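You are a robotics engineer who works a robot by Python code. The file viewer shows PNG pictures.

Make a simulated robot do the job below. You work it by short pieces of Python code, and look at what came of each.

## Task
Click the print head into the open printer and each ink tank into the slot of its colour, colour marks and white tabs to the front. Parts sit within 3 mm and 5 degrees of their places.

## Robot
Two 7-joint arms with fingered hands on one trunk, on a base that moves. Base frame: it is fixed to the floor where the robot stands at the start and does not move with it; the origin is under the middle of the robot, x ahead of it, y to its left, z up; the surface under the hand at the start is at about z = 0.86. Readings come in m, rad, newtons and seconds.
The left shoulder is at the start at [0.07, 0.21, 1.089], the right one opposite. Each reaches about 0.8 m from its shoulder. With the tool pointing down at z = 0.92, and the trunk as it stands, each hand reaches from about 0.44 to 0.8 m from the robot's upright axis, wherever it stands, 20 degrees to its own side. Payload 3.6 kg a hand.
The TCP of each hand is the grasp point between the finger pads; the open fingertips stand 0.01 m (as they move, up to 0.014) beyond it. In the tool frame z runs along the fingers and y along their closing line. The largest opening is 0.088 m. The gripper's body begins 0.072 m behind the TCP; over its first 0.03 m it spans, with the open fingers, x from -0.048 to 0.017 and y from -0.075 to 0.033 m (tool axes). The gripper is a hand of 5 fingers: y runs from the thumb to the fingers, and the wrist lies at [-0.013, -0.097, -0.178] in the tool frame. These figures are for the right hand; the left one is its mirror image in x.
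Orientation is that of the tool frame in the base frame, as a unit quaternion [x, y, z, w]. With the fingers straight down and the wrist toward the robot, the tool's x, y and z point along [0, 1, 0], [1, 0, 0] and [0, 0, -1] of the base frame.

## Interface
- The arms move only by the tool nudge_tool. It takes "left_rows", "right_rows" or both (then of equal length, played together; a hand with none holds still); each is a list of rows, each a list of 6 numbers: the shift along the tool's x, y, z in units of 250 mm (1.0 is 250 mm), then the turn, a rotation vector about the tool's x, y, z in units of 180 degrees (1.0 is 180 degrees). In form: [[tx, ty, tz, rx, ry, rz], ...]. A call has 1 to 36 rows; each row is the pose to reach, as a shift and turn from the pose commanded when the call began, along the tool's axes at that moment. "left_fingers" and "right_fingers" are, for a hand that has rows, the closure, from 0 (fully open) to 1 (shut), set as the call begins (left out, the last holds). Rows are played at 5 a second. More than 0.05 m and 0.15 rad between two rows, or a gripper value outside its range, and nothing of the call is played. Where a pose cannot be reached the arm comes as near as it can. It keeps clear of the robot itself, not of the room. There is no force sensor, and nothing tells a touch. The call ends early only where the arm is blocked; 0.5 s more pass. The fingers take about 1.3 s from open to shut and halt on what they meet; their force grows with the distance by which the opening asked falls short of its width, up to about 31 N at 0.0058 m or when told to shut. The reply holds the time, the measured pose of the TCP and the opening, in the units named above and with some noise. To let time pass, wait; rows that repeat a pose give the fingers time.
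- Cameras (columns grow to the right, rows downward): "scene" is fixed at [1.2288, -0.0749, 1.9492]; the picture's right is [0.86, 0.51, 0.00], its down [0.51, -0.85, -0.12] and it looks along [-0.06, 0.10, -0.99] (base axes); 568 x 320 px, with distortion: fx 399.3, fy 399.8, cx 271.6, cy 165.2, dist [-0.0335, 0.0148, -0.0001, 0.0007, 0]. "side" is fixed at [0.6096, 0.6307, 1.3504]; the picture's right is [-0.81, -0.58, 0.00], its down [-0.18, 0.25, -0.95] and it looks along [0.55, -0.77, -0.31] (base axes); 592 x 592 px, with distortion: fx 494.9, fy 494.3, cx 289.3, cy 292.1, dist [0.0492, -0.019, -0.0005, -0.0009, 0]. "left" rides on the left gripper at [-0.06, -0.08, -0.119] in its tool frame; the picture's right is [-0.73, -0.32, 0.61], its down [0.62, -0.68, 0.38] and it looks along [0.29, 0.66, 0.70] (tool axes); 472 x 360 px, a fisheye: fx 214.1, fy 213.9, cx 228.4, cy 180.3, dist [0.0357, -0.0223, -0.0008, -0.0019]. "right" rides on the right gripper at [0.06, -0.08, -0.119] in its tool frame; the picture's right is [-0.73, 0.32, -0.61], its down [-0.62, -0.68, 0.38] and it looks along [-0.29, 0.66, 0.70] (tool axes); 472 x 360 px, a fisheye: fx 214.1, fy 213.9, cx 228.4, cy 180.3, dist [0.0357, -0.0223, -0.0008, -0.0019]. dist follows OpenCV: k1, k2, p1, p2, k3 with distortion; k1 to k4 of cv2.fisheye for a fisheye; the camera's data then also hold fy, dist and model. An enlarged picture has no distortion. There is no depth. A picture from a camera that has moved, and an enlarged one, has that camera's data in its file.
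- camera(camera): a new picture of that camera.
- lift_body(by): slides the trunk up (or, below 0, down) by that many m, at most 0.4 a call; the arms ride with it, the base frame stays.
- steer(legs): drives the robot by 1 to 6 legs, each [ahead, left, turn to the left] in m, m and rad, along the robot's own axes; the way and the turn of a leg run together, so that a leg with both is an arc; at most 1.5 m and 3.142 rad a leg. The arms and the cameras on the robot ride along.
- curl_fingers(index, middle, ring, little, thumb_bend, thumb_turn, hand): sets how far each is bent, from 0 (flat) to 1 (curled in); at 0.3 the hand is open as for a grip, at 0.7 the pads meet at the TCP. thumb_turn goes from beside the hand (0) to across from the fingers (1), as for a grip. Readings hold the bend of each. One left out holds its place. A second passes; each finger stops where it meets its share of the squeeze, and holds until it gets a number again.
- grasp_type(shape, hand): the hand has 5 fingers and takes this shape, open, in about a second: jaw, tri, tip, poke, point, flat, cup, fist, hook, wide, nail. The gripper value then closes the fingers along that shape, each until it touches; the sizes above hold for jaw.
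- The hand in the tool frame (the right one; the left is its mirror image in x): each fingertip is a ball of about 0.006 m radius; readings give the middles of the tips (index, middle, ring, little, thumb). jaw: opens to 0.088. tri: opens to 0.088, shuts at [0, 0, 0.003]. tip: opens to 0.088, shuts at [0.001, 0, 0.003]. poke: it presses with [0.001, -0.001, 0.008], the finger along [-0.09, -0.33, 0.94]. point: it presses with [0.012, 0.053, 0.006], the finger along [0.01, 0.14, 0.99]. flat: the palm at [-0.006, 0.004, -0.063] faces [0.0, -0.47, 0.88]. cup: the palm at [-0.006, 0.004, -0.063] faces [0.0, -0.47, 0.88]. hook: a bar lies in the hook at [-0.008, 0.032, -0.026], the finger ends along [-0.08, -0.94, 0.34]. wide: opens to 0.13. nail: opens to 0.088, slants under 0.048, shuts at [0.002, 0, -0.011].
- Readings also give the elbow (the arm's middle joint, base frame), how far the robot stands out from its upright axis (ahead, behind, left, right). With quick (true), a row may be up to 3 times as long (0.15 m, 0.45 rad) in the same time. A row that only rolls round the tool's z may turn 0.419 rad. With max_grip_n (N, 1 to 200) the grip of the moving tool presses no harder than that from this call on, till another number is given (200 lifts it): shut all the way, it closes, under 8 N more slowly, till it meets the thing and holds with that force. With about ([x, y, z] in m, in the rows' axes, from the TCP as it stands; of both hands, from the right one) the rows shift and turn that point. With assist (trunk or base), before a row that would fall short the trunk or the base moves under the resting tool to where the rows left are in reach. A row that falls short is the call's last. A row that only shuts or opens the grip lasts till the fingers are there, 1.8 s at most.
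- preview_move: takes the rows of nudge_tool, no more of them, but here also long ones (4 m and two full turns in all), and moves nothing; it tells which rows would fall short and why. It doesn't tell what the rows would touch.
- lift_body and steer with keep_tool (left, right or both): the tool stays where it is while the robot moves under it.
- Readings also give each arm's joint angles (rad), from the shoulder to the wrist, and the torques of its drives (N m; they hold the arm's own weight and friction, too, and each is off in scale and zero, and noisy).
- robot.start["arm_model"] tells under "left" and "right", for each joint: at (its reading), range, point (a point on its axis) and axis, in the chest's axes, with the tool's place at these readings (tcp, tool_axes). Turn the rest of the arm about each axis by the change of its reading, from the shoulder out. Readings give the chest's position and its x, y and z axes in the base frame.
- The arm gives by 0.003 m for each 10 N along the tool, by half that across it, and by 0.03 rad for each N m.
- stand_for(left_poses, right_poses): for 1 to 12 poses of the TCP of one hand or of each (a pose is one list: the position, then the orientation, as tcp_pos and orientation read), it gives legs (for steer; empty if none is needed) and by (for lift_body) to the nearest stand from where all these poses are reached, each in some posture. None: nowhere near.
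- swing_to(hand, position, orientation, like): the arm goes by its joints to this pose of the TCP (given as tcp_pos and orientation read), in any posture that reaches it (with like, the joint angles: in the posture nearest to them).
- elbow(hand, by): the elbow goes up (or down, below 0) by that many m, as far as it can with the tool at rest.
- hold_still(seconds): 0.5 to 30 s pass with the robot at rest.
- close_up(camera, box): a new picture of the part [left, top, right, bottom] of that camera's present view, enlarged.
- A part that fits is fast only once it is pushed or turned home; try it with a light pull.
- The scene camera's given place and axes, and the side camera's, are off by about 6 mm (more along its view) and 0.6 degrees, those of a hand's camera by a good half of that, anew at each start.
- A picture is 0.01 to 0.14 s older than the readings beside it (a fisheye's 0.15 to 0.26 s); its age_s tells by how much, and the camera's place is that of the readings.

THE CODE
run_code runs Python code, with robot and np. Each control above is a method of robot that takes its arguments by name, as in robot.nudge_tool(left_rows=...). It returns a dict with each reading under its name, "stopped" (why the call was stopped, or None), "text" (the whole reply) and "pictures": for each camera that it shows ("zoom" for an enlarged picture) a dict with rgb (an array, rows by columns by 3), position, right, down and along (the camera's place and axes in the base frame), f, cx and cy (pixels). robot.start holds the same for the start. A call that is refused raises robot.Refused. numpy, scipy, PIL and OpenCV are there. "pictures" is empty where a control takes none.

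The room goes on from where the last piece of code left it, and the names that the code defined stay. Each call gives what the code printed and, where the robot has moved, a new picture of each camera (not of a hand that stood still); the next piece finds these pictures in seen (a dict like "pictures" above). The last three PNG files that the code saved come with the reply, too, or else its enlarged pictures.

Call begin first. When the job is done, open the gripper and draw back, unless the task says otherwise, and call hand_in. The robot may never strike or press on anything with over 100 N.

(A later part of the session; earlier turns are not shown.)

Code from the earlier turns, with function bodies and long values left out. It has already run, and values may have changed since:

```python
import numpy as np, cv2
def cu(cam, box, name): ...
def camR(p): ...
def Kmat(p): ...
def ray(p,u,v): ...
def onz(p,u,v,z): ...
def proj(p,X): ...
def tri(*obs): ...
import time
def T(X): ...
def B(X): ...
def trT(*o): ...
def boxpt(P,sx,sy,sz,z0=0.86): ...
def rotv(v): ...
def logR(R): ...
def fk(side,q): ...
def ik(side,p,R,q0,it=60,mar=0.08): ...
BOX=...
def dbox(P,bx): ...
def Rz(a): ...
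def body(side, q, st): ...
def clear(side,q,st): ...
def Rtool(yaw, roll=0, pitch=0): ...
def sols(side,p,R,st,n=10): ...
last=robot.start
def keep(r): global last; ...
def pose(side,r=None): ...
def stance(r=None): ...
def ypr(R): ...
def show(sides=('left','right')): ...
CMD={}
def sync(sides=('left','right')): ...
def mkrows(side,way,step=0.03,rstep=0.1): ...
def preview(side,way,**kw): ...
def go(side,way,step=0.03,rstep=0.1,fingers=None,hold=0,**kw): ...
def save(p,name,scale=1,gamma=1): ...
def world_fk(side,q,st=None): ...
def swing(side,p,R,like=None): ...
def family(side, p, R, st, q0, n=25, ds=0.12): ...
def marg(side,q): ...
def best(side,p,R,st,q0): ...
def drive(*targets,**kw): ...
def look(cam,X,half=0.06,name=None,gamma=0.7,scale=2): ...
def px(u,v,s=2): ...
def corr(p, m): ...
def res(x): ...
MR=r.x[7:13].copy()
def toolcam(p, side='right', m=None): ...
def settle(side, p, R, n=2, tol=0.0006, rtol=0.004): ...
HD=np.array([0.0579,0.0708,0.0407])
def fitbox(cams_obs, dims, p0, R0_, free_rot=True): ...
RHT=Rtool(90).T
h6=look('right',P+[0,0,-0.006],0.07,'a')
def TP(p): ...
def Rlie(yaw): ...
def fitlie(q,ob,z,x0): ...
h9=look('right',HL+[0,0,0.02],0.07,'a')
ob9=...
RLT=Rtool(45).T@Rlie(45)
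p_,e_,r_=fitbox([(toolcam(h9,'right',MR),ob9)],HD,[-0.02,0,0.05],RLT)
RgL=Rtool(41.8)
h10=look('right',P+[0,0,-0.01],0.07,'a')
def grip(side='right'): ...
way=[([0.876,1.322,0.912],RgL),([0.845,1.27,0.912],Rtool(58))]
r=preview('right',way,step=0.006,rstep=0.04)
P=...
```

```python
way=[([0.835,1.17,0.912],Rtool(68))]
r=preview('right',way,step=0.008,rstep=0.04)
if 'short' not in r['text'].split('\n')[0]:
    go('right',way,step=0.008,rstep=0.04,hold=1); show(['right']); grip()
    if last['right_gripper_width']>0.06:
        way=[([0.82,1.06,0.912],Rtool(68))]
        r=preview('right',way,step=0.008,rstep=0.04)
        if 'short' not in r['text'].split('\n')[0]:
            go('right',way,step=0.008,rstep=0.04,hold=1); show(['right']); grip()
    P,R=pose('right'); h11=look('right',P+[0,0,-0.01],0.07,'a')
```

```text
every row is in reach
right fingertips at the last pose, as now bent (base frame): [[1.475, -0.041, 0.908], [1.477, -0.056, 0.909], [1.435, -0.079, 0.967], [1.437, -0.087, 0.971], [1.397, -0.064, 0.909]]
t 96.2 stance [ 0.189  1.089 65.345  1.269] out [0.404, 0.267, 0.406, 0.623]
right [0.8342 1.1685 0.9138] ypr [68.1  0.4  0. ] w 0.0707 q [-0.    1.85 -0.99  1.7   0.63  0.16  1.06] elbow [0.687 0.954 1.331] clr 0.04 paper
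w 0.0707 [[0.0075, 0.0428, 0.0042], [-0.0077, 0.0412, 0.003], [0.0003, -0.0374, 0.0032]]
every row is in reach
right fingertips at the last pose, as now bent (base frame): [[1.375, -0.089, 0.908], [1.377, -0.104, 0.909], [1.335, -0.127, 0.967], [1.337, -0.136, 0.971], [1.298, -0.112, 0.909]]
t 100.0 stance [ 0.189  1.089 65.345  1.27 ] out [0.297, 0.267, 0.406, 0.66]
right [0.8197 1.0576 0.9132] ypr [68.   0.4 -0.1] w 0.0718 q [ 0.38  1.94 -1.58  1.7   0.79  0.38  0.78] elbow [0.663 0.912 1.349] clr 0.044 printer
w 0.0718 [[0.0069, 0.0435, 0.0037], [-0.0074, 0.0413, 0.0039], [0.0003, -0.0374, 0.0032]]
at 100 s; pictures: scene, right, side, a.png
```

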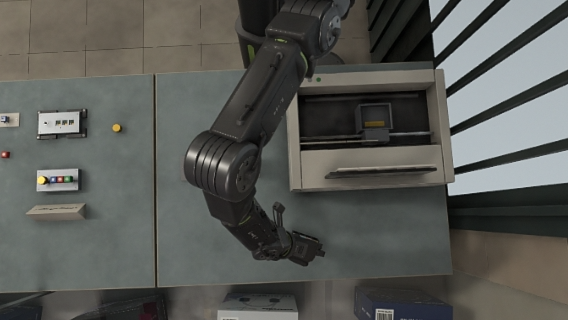

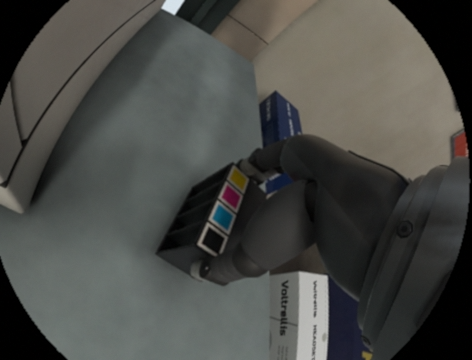

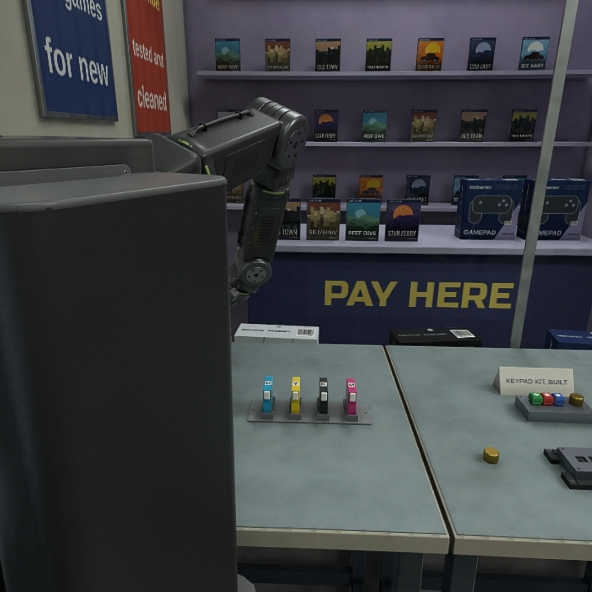

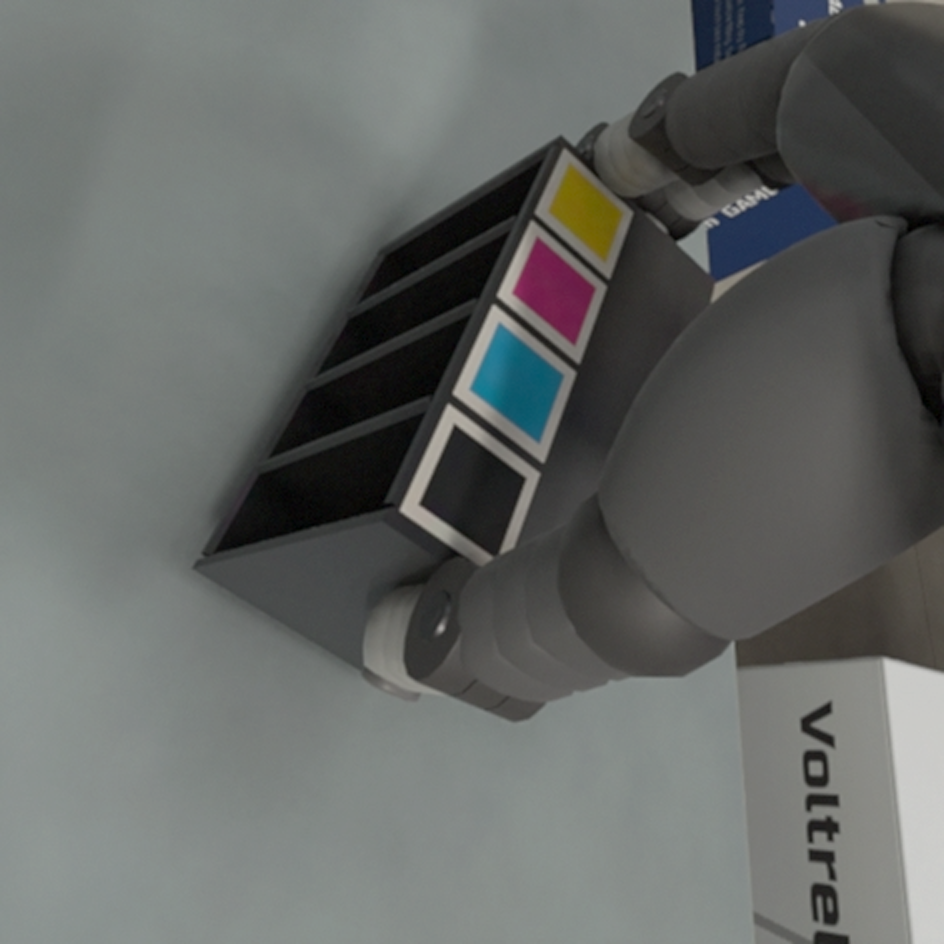

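```python
ob6=[((-1,1,1),(488,136)),((1,-1,1),(618,713)),((-1,-1,1),(293,490)),((-1,-1,0),(179,544)),((-1,1,0),(375,222)),((1,-1,0),(462,714))]
print('first grip after lift',fitbox([(toolcam(h6,'right',MR),ob6)],HD,[0,0,0.035],RHT))
def lieT(p,ob,R0_=None):
    R0_=RLT if R0_ is None else R0_
    p_,e_,r_=fitbox([(toolcam(p,'right',MR),ob)],HD,[-0.02,0,0.02],R0_); print('centre',p_+rotv(np.radians(e_))@R0_@[0,0,HD[2]/2],'turn',e_,r_)
lieT(h10,[((-1,1,1),(393,516)),((1,1,1),(218,573)),((-1,-1,0),(738,275)),((-1,-1,1),(574,134)),((1,-1,1),(403,256))])
lieT(h11,[((-1,1,1),(386,519)),((1,1,1),(193,566)),((-1,-1,0),(713,281)),((-1,-1,1),(561,137)),((1,-1,1),(383,251))])
way=[([0.785,0.94,0.914],Rtool(68))]
r=preview('right',way,step=0.008,rstep=0.04)
```

```text
first grip after lift (array([-0.0006, -0.0019,  0.0334]), array([-0.1514, -0.0096, -0.3649]), array([ 0.8, -0.3,  1.1, -1.3, -0.7,  1.4, -0.4, -1.5, -0. ,  1.4, -0.7,  0.4]))
centre [ 0.0004 -0.0002  0.0146] turn [-0.792  -0.0806 -1.1482] [ 0.  -0.1  0.4  0.2  0.1  1.  -0.4 -0.6 -0.2 -0.4]
centre [0.0014 0.0005 0.0155] turn [-0.8161  2.911  -1.4963] [-0.4 -0.4  1.1  0.   1.3  1.  -0.3  0.  -1.8 -0.6]
every row is in reach
right fingertips at the last pose, as now bent (base frame): [[1.257, -0.126, 0.91], [1.257, -0.14, 0.91], [1.216, -0.164, 0.969], [1.218, -0.173, 0.973], [1.178, -0.149, 0.911]]
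at 100 s; pictures: scene, side
```

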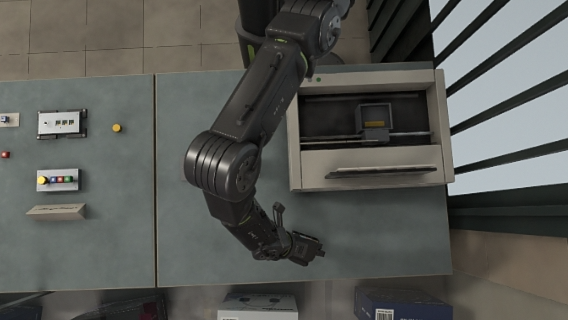

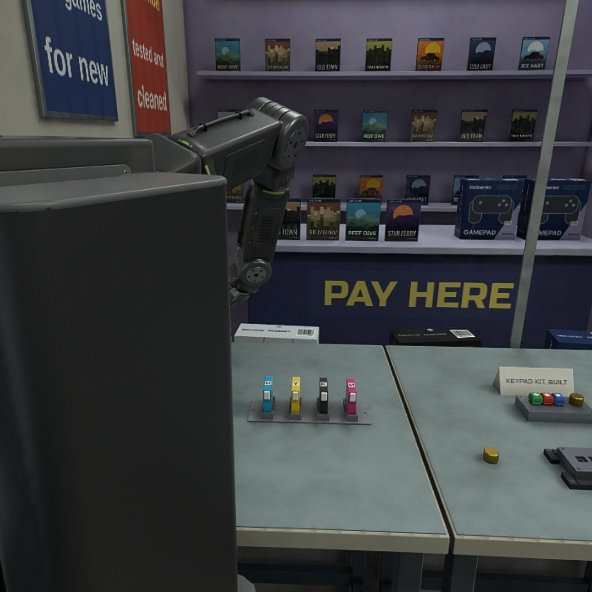

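```python
go('right',way,step=0.008,rstep=0.04,hold=1); show(['right']); grip()
go('right',[([0.785,0.94,0.905],Rtool(68))],step=0.003,hold=1); show(['right']); grip()
```

```text
t 103.7 stance [ 0.188  1.089 65.345  1.27 ] out [0.267, 0.267, 0.406, 0.678]
right [0.7841 0.9371 0.9139] ypr [68.   0.4 -0.1] w 0.0719 q [ 0.48  2.01 -1.99  1.63  0.9   0.7   0.55] elbow [0.645 0.889 1.36 ] clr 0.095 table
w 0.0719 [[0.0088, 0.0433, 0.0042], [-0.0074, 0.0413, 0.0039], [0.0009, -0.0387, 0.0025]]
t 104.6 stance [ 0.188  1.089 65.345  1.27 ] out [0.267, 0.267, 0.406, 0.677]
right [0.785  0.9373 0.9051] ypr [68.   0.5 -0. ] w 0.0718 q [ 0.5   1.98 -2.01  1.61  0.91  0.7   0.54] elbow [0.651 0.894 1.354] clr 0.087 table
w 0.0718 [[0.0088, 0.0433, 0.0042], [-0.0074, 0.0413, 0.0039], [0.0009, -0.0387, 0.0025]]
at 105 s; pictures: scene, right, side
```

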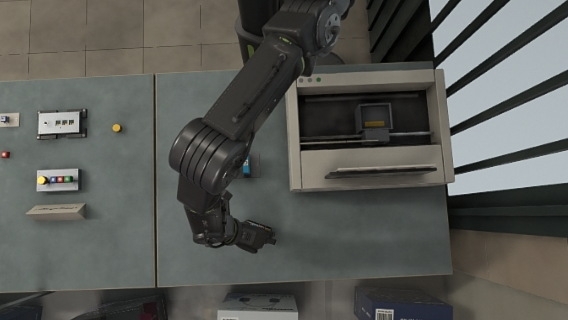

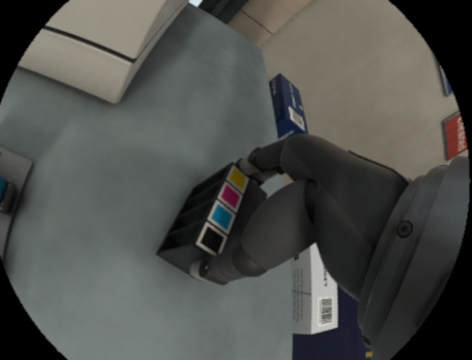

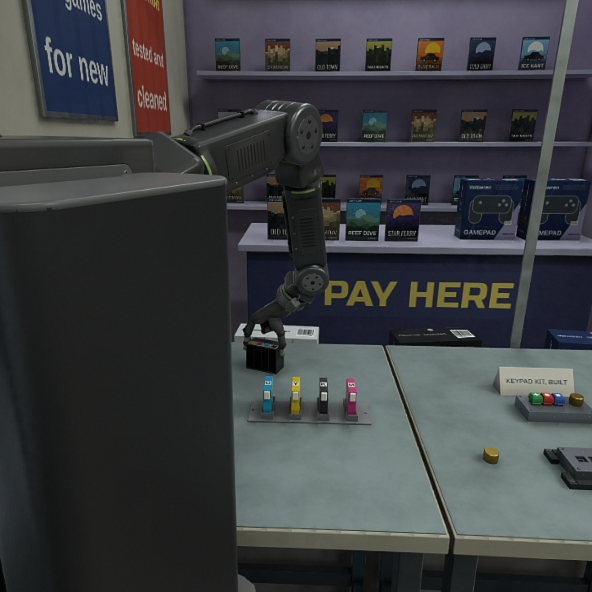

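```python
def bestall(side,p,R,st,sign=None):
    out=[]
    for q0 in ([1.5,1.0,-1.6,1.4,1.5,-0.9,0],[0.3,1.7,-0.6,1.6,0.8,-0.8,1.5],[0.3,1.7,-0.6,1.6,2.4,-0.8,-1.0],[0.5,1.5,-1.0,1.6,-0.8,0.8,-1.5],[0.5,1.5,-1.0,1.6,-0.8,0.8,1.5]):
        q0=np.array(q0,float)
        if side=='left': q0[6]*=-1
        for q in family(side,p,R,st,q0,n=14,ds=0.2):
            if sign and q[5]*sign<0: continue
            c,k,pts=clear(side,q,st); out.append((round(min(c/0.02,marg(side,q)/0.3),2),round(c,3),k,round(marg(side,q),2),np.round(q,2).tolist(),np.round(pts[3],2).tolist()))
    return max(out,key=lambda x:x[0]+0.1*x[3]) if out else None
tasks=[('car',[0.51,1.258,0.995],Rtool(0)),('carhov',[0.51,1.258,1.08],Rtool(0)),('M',[0.605,0.775,0.908],Rtool(0)),('C',[0.605,0.925,0.908],Rtool(0)),('Chov',[0.605,0.925,1.08],Rtool(0)),
 ('tilt-',[0.78,0.80,0.89],Rtool(0,-50)),('tilt+',[0.78,0.80,0.89],Rtool(0,40)),('G1',[0.78,0.80,0.895],Rtool(90)),
 ('tilt-60',[0.78,0.90,0.89],Rtool(68,-50)),('tilt+30',[0.78,0.85,0.89],Rtool(10,40))]
t0=time.time()
for ST in [(-0.15,1.05,np.radians(70),1.2),(-0.1,1.1,np.radians(55),1.2),(0.05,0.95,np.radians(55),1.22)]:
    print(ST)
    for nm,p,R in tasks: print('  ',nm,bestall('right',p,R,ST,-1))
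print(time.time()-t0)
```

```text
(-0.15, 1.05, np.float64(1.2217304763960306), 1.2)
   car (1.39, 0.047, 'printer', 0.42, [-0.26, 2.08, -0.25, 1.88, 1.18, -1.0, 1.87], [0.35, 1.01, 1.33])
   carhov (1.13, 0.095, 'paper', 0.34, [-0.08, 2.23, -0.29, 1.87, 1.42, -1.03, 1.67], [0.32, 1.0, 1.38])
   M (1.23, 0.028, 'tanks', 0.37, [1.2, 2.2, -2.11, 1.17, 2.37, -0.3, -0.23], [0.27, 0.81, 1.24])
   C (1.41, 0.028, 'tanks', 0.5, [0.5, 2.07, -1.67, 1.54, 0.92, -0.14, 1.66], [0.32, 0.89, 1.31])
   Chov (0.92, 0.15, 'paper', 0.28, [1.43, 2.29, -1.38, 1.6, 1.31, -1.11, 0.61], [0.24, 0.79, 1.23])
   tilt- None
   tilt+ None
   G1 None
   tilt-60 None
   tilt+30 None
(-0.1, 1.1, np.float64(0.9599310885968813), 1.2)
   car (1.07, 0.047, 'printer', 0.32, [-0.63, 2.2, 0.24, 2.01, 1.14, -1.09, 1.98], [0.39, 1.0, 1.33])
   carhov (0.88, 0.095, 'paper', 0.26, [-0.37, 2.3, 0.16, 2.0, 1.4, -1.1, 1.79], [0.35, 0.99, 1.38])
   M (1.4, 0.028, 'tanks', 0.49, [0.89, 2.08, -1.85, 1.4, 2.25, -0.17, -0.07], [0.28, 0.79, 1.27])
   C (1.41, 0.028, 'tanks', 0.52, [0.26, 2.04, -1.28, 1.74, 0.67, -0.27, 1.82], [0.33, 0.85, 1.31])
   Chov (1.31, 0.15, 'paper', 0.39, [1.18, 2.17, -1.25, 1.79, 1.36, -1.01, 0.74], [0.25, 0.77, 1.27])
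   tilt- None
   tilt+ None
   G1 None
   tilt-60 (-1.28, -0.026, 'tanks', 0.16, [-0.22, 1.49, -0.53, 0.79, -2.64, -0.3, -2.85], [0.37, 0.87, 1.16])
   tilt+30 None
(0.05, 0.95, np.float64(0.9599310885968813), 1.22)
   car (0.41, 0.047, 'printer', 0.12, [2.11, 0.44, -2.43, 1.9, 1.35, -1.29, 2.35], [0.5, 1.03, 1.35])
   carhov (0.36, 0.095, 'paper', 0.11, [2.34, 0.43, -2.45, 1.91, 1.56, -1.3, 2.2], [0.48, 1.0, 1.4])
   M (0.83, 0.028, 'tanks', 0.25, [1.21, 2.31, -1.99, 2.27, 0.41, -0.69, 1.6], [0.36, 0.6, 1.27])
   C (0.52, 0.028, 'tanks', 0.16, [1.28, 1.87, -1.9, 2.36, 0.47, -1.17, 1.84], [0.47, 0.66, 1.23])
   Chov (0.13, 0.15, 'paper', 0.04, [1.03, 2.12, -1.04, 2.47, 1.12, -1.31, 1.52], [0.42, 0.64, 1.3])
   tilt- (0.38, 0.034, 'table', 0.11, [-1.04, 1.99, -0.02, 1.53, 0.86, -1.16, 1.45], [0.56, 0.82, 1.26])
   tilt+ (0.98, 0.04, 'table', 0.29, [2.35, 2.27, -2.27, 1.29, 1.8, -0.67, 0.06], [0.4, 0.65, 1.08])
   G1 (0.63, 0.075, 'table', 0.19, [-0.26, 1.49, -0.32, 0.72, 2.67, -1.23, -1.82], [0.52, 0.72, 1.18])
   tilt-60 (-1.28, -0.026, 'tanks', 0.72, [0.91, 1.71, -1.73, 1.79, -0.33, -0.59, 1.13], [0.5, 0.7, 1.23])
   tilt+30 (0.83, 0.04, 'table', 0.25, [2.59, 2.28, -2.32, 1.25, 1.68, -0.87, -0.03], [0.42, 0.68, 1.05])
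9.958905935287476
at 105 s; pictures: none, as the robot has not moved
```

```python
P,R=pose('right'); s3=look('side',P,0.06,'a',scale=1.5,gamma=0.55)
BOX['tanks']=([0.575,0.755,0.86],[0.635,0.94,0.918])
for ST in [(0.17,1.0,np.radians(30),1.27),(0.12,0.97,np.radians(35),1.22)]:
    print(ST)
    for nm,p,R in [('g68',[0.815,0.93,0.905],Rtool(68,-45)),('g45',[0.815,0.88,0.905],Rtool(45,-45)),('g30',[0.815,0.86,0.905],Rtool(30,-45)),
        ('r30',[0.78,0.88,0.89],Rtool(30,45)),('r0',[0.78,0.88,0.89],Rtool(0,45)),('r-20',[0.78,0.88,0.89],Rtool(-20,45)),('r-40',[0.78,0.88,0.89],Rtool(-40,45)),
        ('G1 90',[0.78,0.89,0.895],Rtool(90)),('G1 70',[0.78,0.89,0.895],Rtool(70)),('G1 50',[0.78,0.89,0.895],Rtool(50))]:
        print('  ',nm,bestall('right',p,R,ST,-1))
print('now')
for p,y in [([0.815,0.88,0.912],45),([0.815,0.86,0.912],30)]:
    preview('right',[([0.785,0.94,0.913],Rtool(68)),(p,Rtool(y))],step=0.008,rstep=0.04)
```

```text
(0.17, 1.0, np.float64(0.5235987755982988), 1.27)
   g68 (0.69, 0.014, 'tanks', 0.68, [1.05, 1.23, -1.73, 1.84, -0.09, -0.68, 0.72], [0.57, 0.66, 1.2])
   g45 (0.76, 0.015, 'tanks', 0.45, [0.04, 0.07, 0.36, 1.86, -0.1, -0.96, -0.86], [0.38, 0.85, 0.97])
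   g30 (1.29, 0.026, 'tanks', 0.39, [0.09, 0.04, 0.34, 1.81, -0.39, -1.03, -0.57], [0.39, 0.86, 0.97])
   r30 (1.73, 0.035, 'table', 0.59, [0.1, 1.09, -0.37, 1.23, 2.25, -0.82, -0.5], [0.5, 0.64, 1.12])
   r0 (1.73, 0.035, 'table', 0.87, [-0.12, 1.33, -0.52, 1.64, 0.28, -0.0, 1.98], [0.49, 0.6, 1.18])
   r-20 (1.56, 0.031, 'tanks', 0.69, [-0.36, 1.12, -0.18, 1.83, -0.0, -0.45, 2.23], [0.45, 0.6, 1.13])
   r-40 (0.95, 0.019, 'tanks', 0.54, [-0.31, 0.85, -0.1, 1.93, -0.13, -0.87, 2.23], [0.42, 0.64, 1.07])
   G1 90 (2.01, 0.075, 'table', 0.6, [1.06, 1.25, -1.55, 1.35, 2.24, -0.81, -1.37], [0.57, 0.66, 1.21])
   G1 70 (2.89, 0.075, 'table', 0.87, [0.99, 1.33, -1.51, 1.53, 2.0, -0.55, -0.87], [0.55, 0.64, 1.22])
   G1 50 (2.78, 0.075, 'table', 0.83, [1.04, 1.37, -1.6, 1.68, 1.38, -0.39, 0.02], [0.55, 0.63, 1.22])
(0.12, 0.97, np.float64(0.6108652381980153), 1.22)
   g68 (0.69, 0.014, 'tanks', 0.72, [1.23, 1.3, -1.76, 1.8, 0.16, -0.64, 0.55], [0.54, 0.66, 1.18])
   g45 (0.76, 0.015, 'tanks', 0.42, [1.44, 1.26, -2.01, 1.82, 0.21, -0.99, 0.83], [0.55, 0.67, 1.19])
   g30 (0.93, 0.025, 'table', 0.28, [0.38, -0.12, 0.63, 1.77, -0.47, -1.03, -0.9], [0.4, 0.93, 0.95])
   r30 (1.73, 0.035, 'table', 0.57, [0.18, 1.18, -0.38, 1.19, 2.29, -0.85, -0.41], [0.5, 0.64, 1.1])
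   r0 (1.73, 0.035, 'table', 0.88, [0.06, 1.48, -0.67, 1.64, 0.35, -0.01, 2.09], [0.49, 0.6, 1.17])
   r-20 (1.56, 0.031, 'tanks', 0.68, [-0.38, 1.27, -0.09, 1.83, 0.17, -0.5, 2.25], [0.46, 0.59, 1.12])
   r-40 (0.95, 0.019, 'tanks', 0.45, [-0.19, 1.18, -0.25, 1.93, 0.02, -0.96, 2.49], [0.46, 0.61, 1.09])
   G1 90 (1.72, 0.075, 'table', 0.52, [1.34, 1.26, -1.77, 1.24, 2.34, -0.9, -1.36], [0.55, 0.67, 1.19])
   G1 70 (2.53, 0.075, 'table', 0.76, [1.33, 1.36, -1.76, 1.44, 2.1, -0.64, -0.87], [0.54, 0.65, 1.19])
   G1 50 (2.99, 0.075, 'table', 0.9, [1.18, 1.41, -1.6, 1.61, 1.55, -0.52, -0.09], [0.52, 0.63, 1.19])
now
every row is in reach
right fingertips at the last pose, as now bent (base frame): [[1.227, -0.201, 0.908], [1.221, -0.215, 0.908], [1.174, -0.221, 0.967], [1.172, -0.229, 0.971], [1.145, -0.191, 0.91]]
every row is in reach
right fingertips at the last pose, as now bent (base frame): [[1.208, -0.223, 0.908], [1.199, -0.235, 0.908], [1.152, -0.229, 0.967], [1.148, -0.237, 0.972], [1.132, -0.193, 0.91]]
at 105 s; pictures: scene, side, a.png
```

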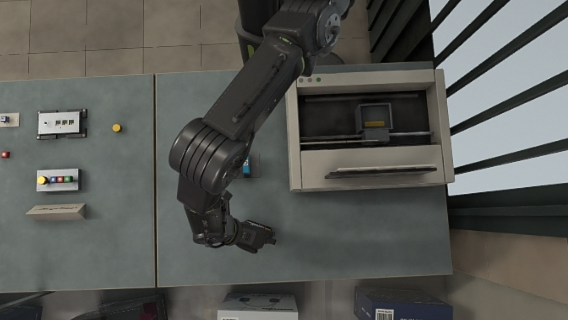

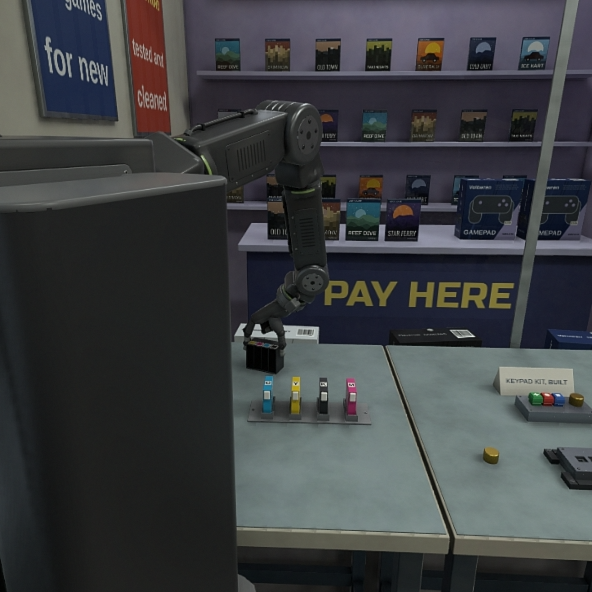

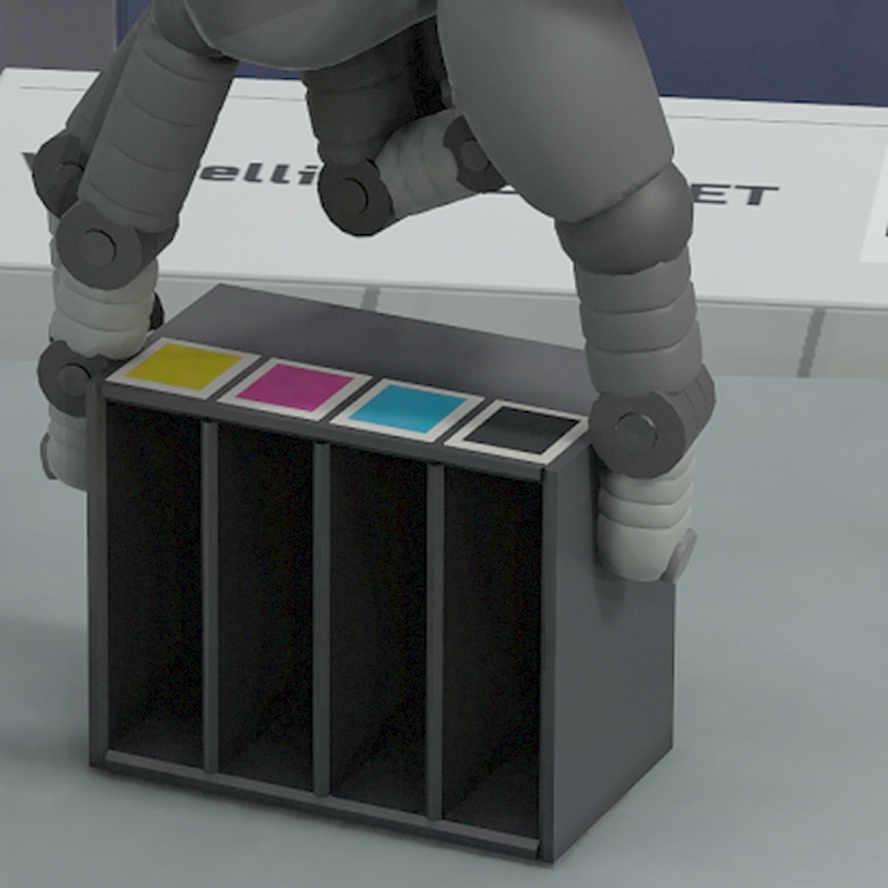

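```python
go('right',[([0.785,0.94,0.912],Rtool(68)),([0.82,0.88,0.912],Rtool(50))],step=0.008,rstep=0.04,hold=1); grip()
go('right',[([0.82,0.88,0.9035],Rtool(50,-2.5))],step=0.003,hold=2); show(['right']); grip()
P,R=pose('right'); s3=look('side',P,0.06,'a',scale=1.5,gamma=0.55)
```

```text
w 0.0718 [[0.0071, 0.0439, 0.0034], [-0.0081, 0.041, 0.0047], [0.0009, -0.0387, 0.0025]]
t 108.5 stance [ 0.189  1.088 65.345  1.27 ] out [0.267, 0.267, 0.406, 0.716]
right [0.8199 0.877  0.9053] ypr [50.4 -2.3  0.2] w 0.0719 q [ 0.57  1.96 -2.17  1.49  1.15  0.7   0.59] elbow [0.645 0.883 1.342] clr 0.087 table
w 0.0719 [[0.0071, 0.0439, 0.0034], [-0.0081, 0.041, 0.0047], [-0.0002, -0.038, 0.0028]]
at 109 s; pictures: scene, right, side, a.png
```

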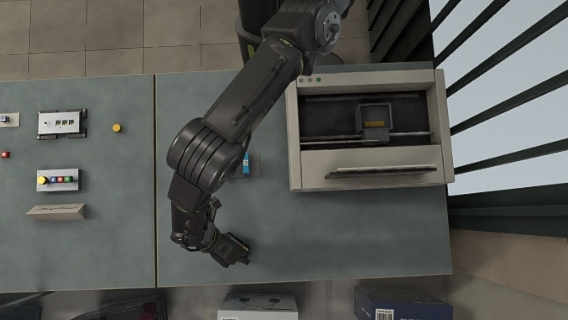

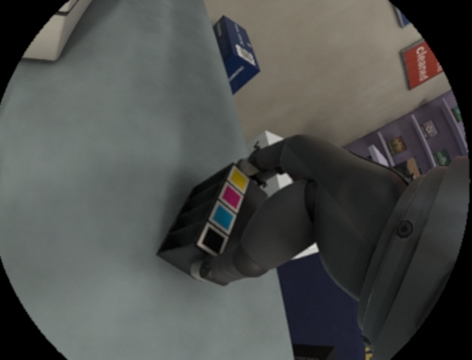

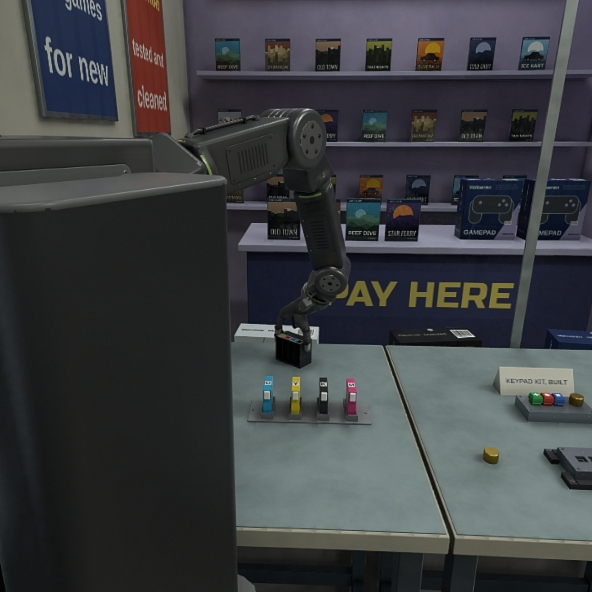

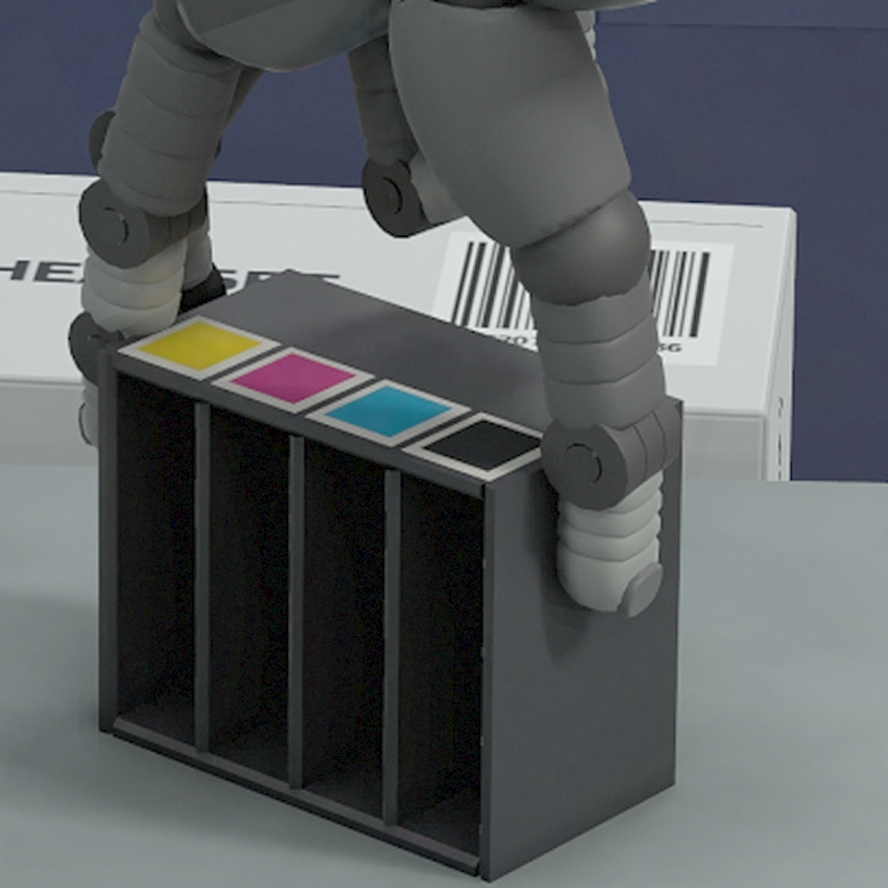

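```python
go('right',[([0.82,0.88,0.9028],Rtool(50,-2.5))],hold=1)
go('right',[CMD['right']],fingers=0.12,hold=3); grip()
go('right',[CMD['right']],fingers=0.0,hold=3); grip()
go('right',[([0.82,0.88,0.95],Rtool(50,-2.5)),([0.82,0.90,1.02],Rtool(50))],step=0.015); show(['right'])
HL=np.array([0.82,0.877,0.891])
h12=look('right',HL,0.06,'a')
# turning to 30 deg swings the hand to the right by about 0.37 m; keep it where it is instead
r=drive((0.17,1.0,30),keep_tool='right'); show()
```

```text
w 0.078 [[0.007, 0.0472, 0.0025], [-0.0081, 0.0433, 0.004], [0.0, -0.0435, 0.0026]]
w 0.0835 [[0.0072, 0.0486, 0.0021], [-0.0077, 0.0499, 0.0034], [0.0002, -0.0507, -0.0001]]
t 115.2 stance [ 0.189  1.089 65.345  1.27 ] out [0.267, 0.267, 0.406, 0.712]
right [0.8225 0.9005 1.0197] ypr [50.2 -0.   0.3] w 0.0852 q [ 0.29  2.26 -1.86  1.68  0.95  0.73  0.87] elbow [0.616 0.908 1.434] clr 0.194 printer
t 122.7 stance [ 0.171  1.001 30.55   1.27 ] out [0.579, 0.267, 0.406, 0.508]
left [0.0291 1.3442 0.4871] ypr [26.7 12.  25.9] w 0.0878 q [-0.28  0.23 -0.04  0.46  0.36  0.02 -0.33] elbow [0.042 1.248 0.974] clr 0.107 wall
right [0.8223 0.903  1.0199] ypr [50.4 -0.1  0.2] w 0.0852 q [-0.72  2.42 -0.22  1.69  0.8   0.28  1.31] elbow [0.586 0.764 1.42 ] clr 0.191 printer
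at 123 s; pictures: scene, right, left, side, a.png
```

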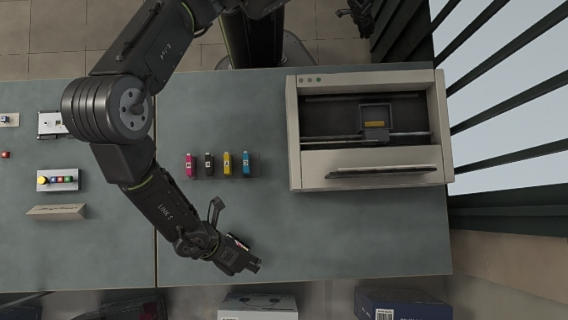

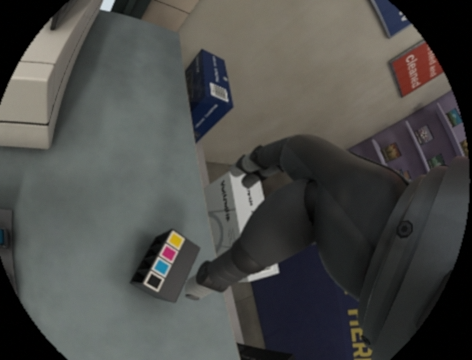

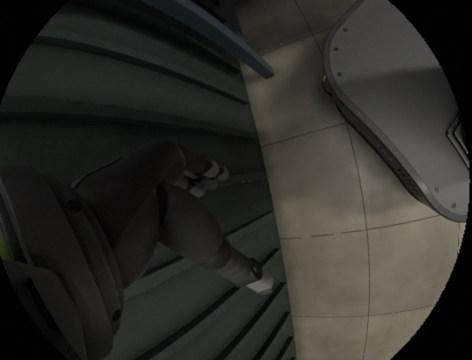

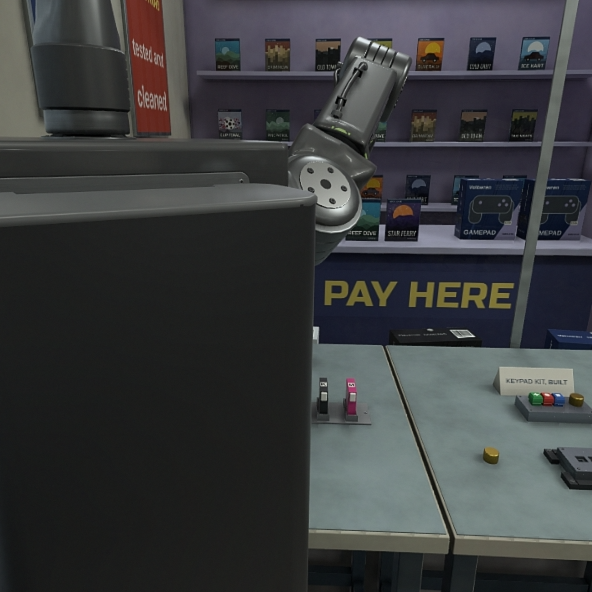

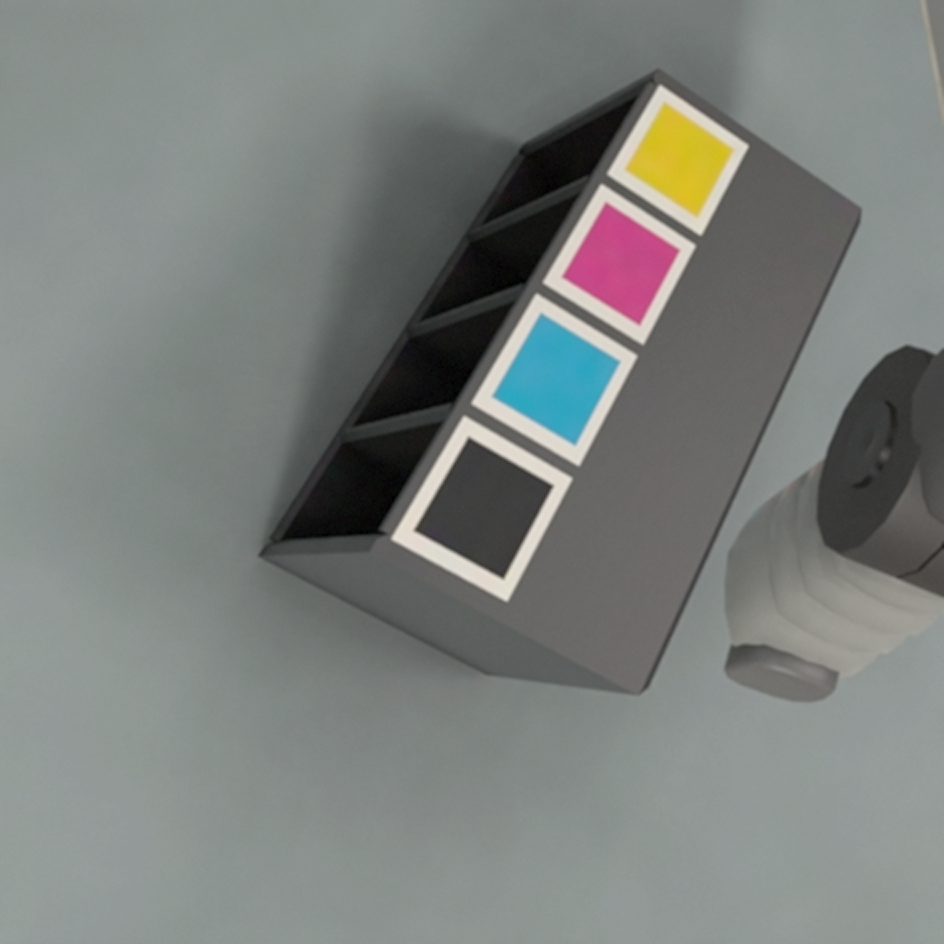

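```python
ob12=[((-1,1,1),(370,550)),((1,1,1),(259,555)),((1,1,0),(487,673)),((-1,1,0),(639,694)),((-1,-1,0),(860,210)),((-1,-1,1),(658,69)),((1,-1,1),(521,150))]
x,e=fitlie(TP(corr(h12,MR)),ob12,0.862+0.029,[0.82,0.877,50]); print(x,e)
yaw=x[2]; Rl=Rlie(yaw); C=np.array([x[0],x[1],0.891])
# ball centres 15 mm from the front face and 15 mm from the open side
ball=C+Rl@[-0.029+0.015,0,0.02035-0.015]
Rt=Rtool(yaw,-45); Pt=ball-Rt@[0,0,0.003]; print(Pt)
pre=Pt-Rt@[0,0,0.06]
way=[(pre+[0,0,0.06],Rt),(pre,Rt),(Pt,Rt),(Pt+[0,0,0.03],Rt),(np.array([0.78,0.86,0.915]),Rtool(10,45)),(np.array([0.78,0.86,0.89]),Rtool(10,45))]
preview('right',way,step=0.05,rstep=0.15)
for p,R in way: print(bestall('right',p,R,stance()))
```

```text
[ 0.8231  0.8805 50.5651] [ 1.3 -2.1  0.4  0.1  0.2  0.6  0.1 -2.2 -1.6  2.  -1.7  2.9 -0.5  0.7]
[0.8174 0.8852 0.9071]
right hand would fall short: row 10, 24 (row 10: joint 1, 2 at its end (1 is at the shoulder); short by 0.021 m and 0.0 rad; another posture of the arm reaches the last pose; with assist the robot looks for a place from which the rows are in reach)
right fingertips at the last pose, as now bent (base frame): [[1.184, -0.21, 0.894], [1.178, -0.218, 0.882], [1.107, -0.208, 0.909], [1.099, -0.216, 0.906], [1.112, -0.142, 0.89]]
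(0.94, 0.09, 'printer', 0.28, [1.75, 1.32, -2.23, 2.18, 0.23, -1.13, 0.77], [0.57, 0.65, 1.27])
(1.03, 0.048, 'tanks', 0.31, [1.51, 1.24, -2.17, 2.07, 0.07, -1.1, 0.92], [0.58, 0.67, 1.25])
(0.83, 0.017, 'tanks', 0.48, [0.11, 1.07, -0.53, 1.87, 0.0, -0.94, 0.32], [0.51, 0.65, 1.11])
(1.53, 0.042, 'tanks', 0.46, [1.36, 1.29, -2.0, 1.94, 0.06, -0.95, 0.85], [0.57, 0.66, 1.23])
(2.98, 0.06, 'table', 0.94, [0.27, 1.49, -1.0, 1.57, 0.26, 0.27, 2.05], [0.52, 0.61, 1.23])
(1.73, 0.035, 'table', 1.01, [0.34, 1.43, -1.1, 1.5, 0.33, 0.29, 1.95], [0.52, 0.61, 1.21])
at 123 s; pictures: scene, side
```

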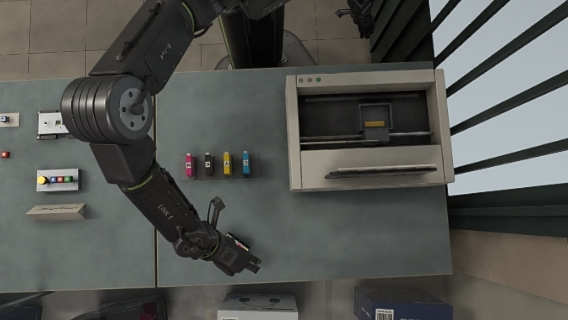

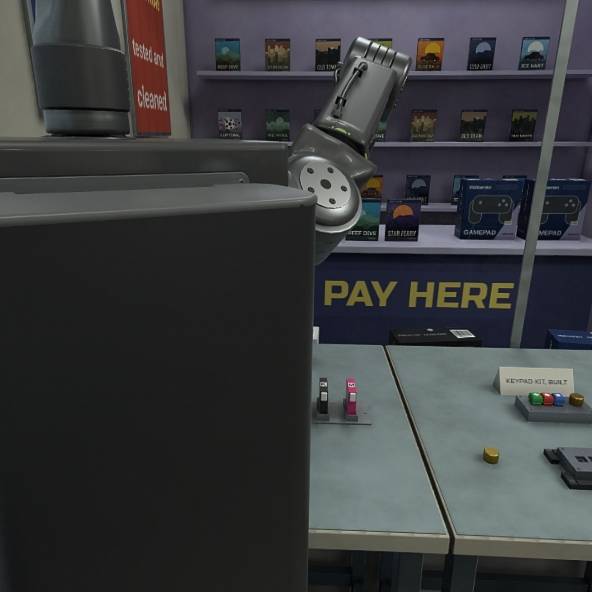

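```python
r=keep(robot.elbow(hand='right',by=-0.13)); show(['right'])
preview('right',way,step=0.05,rstep=0.15)
```

```text
t 125.0 stance [ 0.171  1.001 30.558  1.27 ] out [0.579, 0.267, 0.406, 0.568]
right [0.8227 0.9031 1.0199] ypr [50.4 -0.1  0.2] w 0.0852 q [-0.83  1.86  0.44  1.69 -1.31  0.5   2.98] elbow [0.561 0.652 1.319] clr 0.192 printer
right hand would fall short: row 10, 24 (row 10: joint 1, 2 at its end (1 is at the shoulder); short by 0.021 m and 0.0 rad; another posture of the arm reaches the last pose; with assist the robot looks for a place from which the rows are in reach)
right fingertips at the last pose, as now bent (base frame): [[1.184, -0.21, 0.894], [1.178, -0.218, 0.882], [1.107, -0.208, 0.909], [1.099, -0.216, 0.906], [1.112, -0.142, 0.89]]
at 125 s; pictures: scene, side
```

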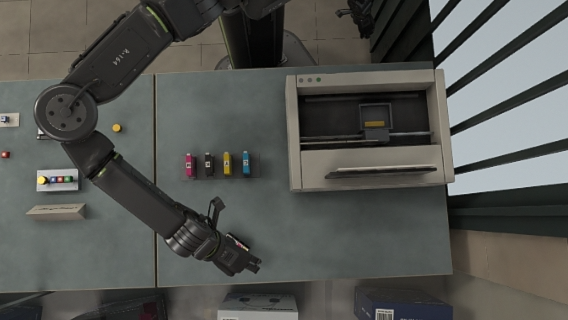

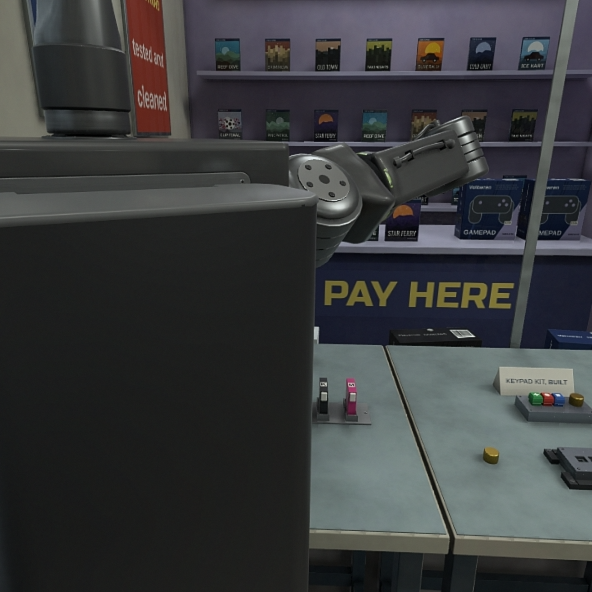

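```python
def iksol(side,p,R,q0,st=None):
    st=st or stance(); Rb=Rz(st[2]); t=np.array([st[0],st[1],st[3]])
    return ik(side,Rb.T@(np.array(p)-t),Rb.T@R,q0,100,0.05)
def jpath(side,q1,n=7):
    q0=np.array(last[side+'_joint angles'])
    for s in np.linspace(0,1,n):
        q=q0+(q1-q0)*s; c=clear(side,q,stance()); print(world_fk(side,q)[0],round(c[0],3),c[1],np.round(c[2][3],2))
go('right',[([0.82,0.90,1.08],Rtool(50))]); show(['right'])
pp=np.array([0.82,0.90,1.07]); Rp=Rtool(yaw,-25)
q1,ok=iksol('right',pp,Rp,[1.3,1.5,-1.7,2.0,0.6,-0.9,0.5]); print(q1,ok)
jpath('right',q1)
```

```text
t 127.0 stance [ 0.171  1.001 30.558  1.269] out [0.573, 0.267, 0.406, 0.572]
right [0.8167 0.8991 1.0813] ypr [50.  -0.1  0.1] w 0.0852 q [-0.55  1.82  0.35  1.74 -1.32  0.68  3.02] elbow [0.544 0.636 1.326] clr 0.227 paper
[ 1.4637  1.4592 -1.5667  1.9885  0.9406 -0.9385  0.251 ] True
[0.8171 0.898  1.0839] 0.227 paper [0.54 0.63 1.33]
[0.8265 0.9213 1.1257] 0.241 paper [0.52 0.62 1.32]
[0.852  0.9245 1.1655] 0.245 paper [0.51 0.6  1.3 ]
[0.8797 0.9093 1.1795] 0.233 paper [0.51 0.6  1.28]
[0.8913 0.8944 1.1566] 0.214 paper [0.52 0.6  1.27]
[0.8722 0.8937 1.111 ] 0.191 paper [0.53 0.61 1.26]
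[0.82 0.9  1.07] 0.179 paper [0.54 0.63 1.26]
at 127 s; pictures: scene, right, side
```

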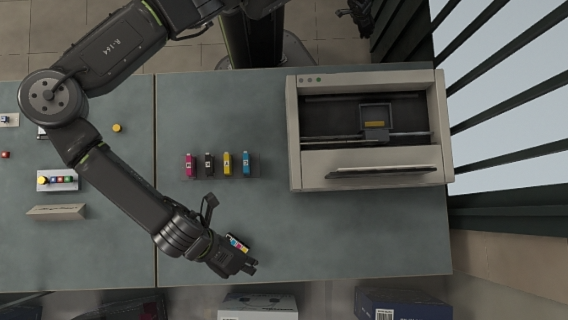

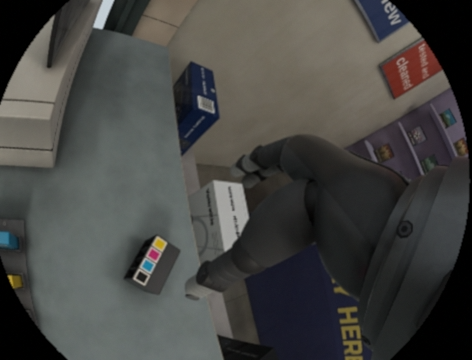

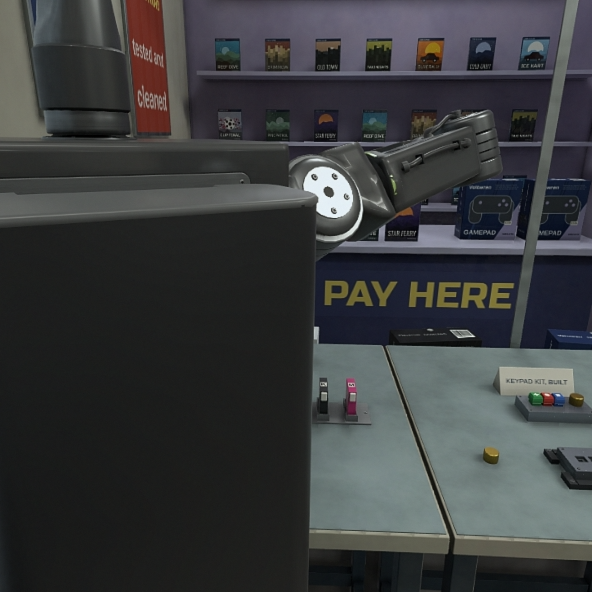

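```python
swing('right',pp,Rp,q1); show(['right'])
preview('right',way,step=0.05,rstep=0.15)
```

```text
t 130.2 stance [ 0.169  1.001 30.558  1.269] out [0.572, 0.267, 0.406, 0.578]
right [0.8191 0.9004 1.0701] ypr [ 50.8 -25.    0.2] w 0.0852 q [ 1.32  1.46 -1.41  1.99  0.94 -0.95  0.23] elbow [0.54  0.623 1.261] clr 0.18 paper
every row is in reach
right fingertips at the last pose, as now bent (base frame): [[1.186, -0.212, 0.893], [1.18, -0.219, 0.881], [1.108, -0.209, 0.908], [1.1, -0.217, 0.905], [1.113, -0.143, 0.889]]
at 130 s; pictures: scene, right, side
```

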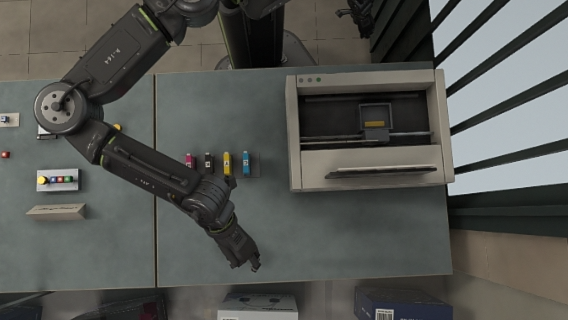

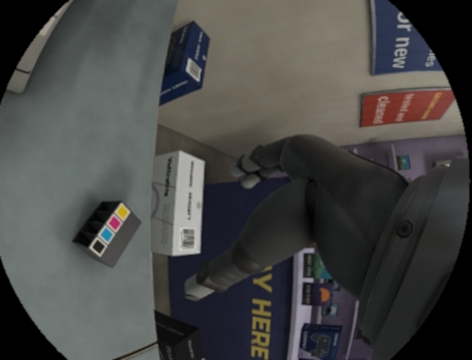

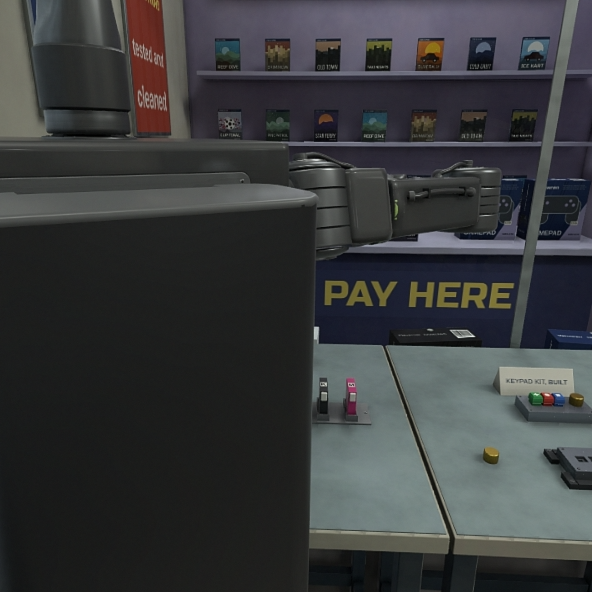

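```python
pre=Pt-Rt@[0,0,0.04]
go('right',[(pre+[0,0,0.05],Rt),(pre,Rt)],step=0.015,hold=1); show(['right'])
h13=look('right',C+[0,0,0.01],0.07,'a')
```

```text
t 132.8 stance [ 0.169  1.001 30.558  1.269] out [0.552, 0.267, 0.406, 0.565]
right [0.7971 0.9036 0.9345] ypr [ 50.2 -44.9  -0.3] w 0.0852 q [ 1.08  1.29 -1.7   2.01  0.04 -1.05  0.79] elbow [0.564 0.662 1.209] clr 0.035 tanks
at 133 s; pictures: scene, right, side, a.png
```

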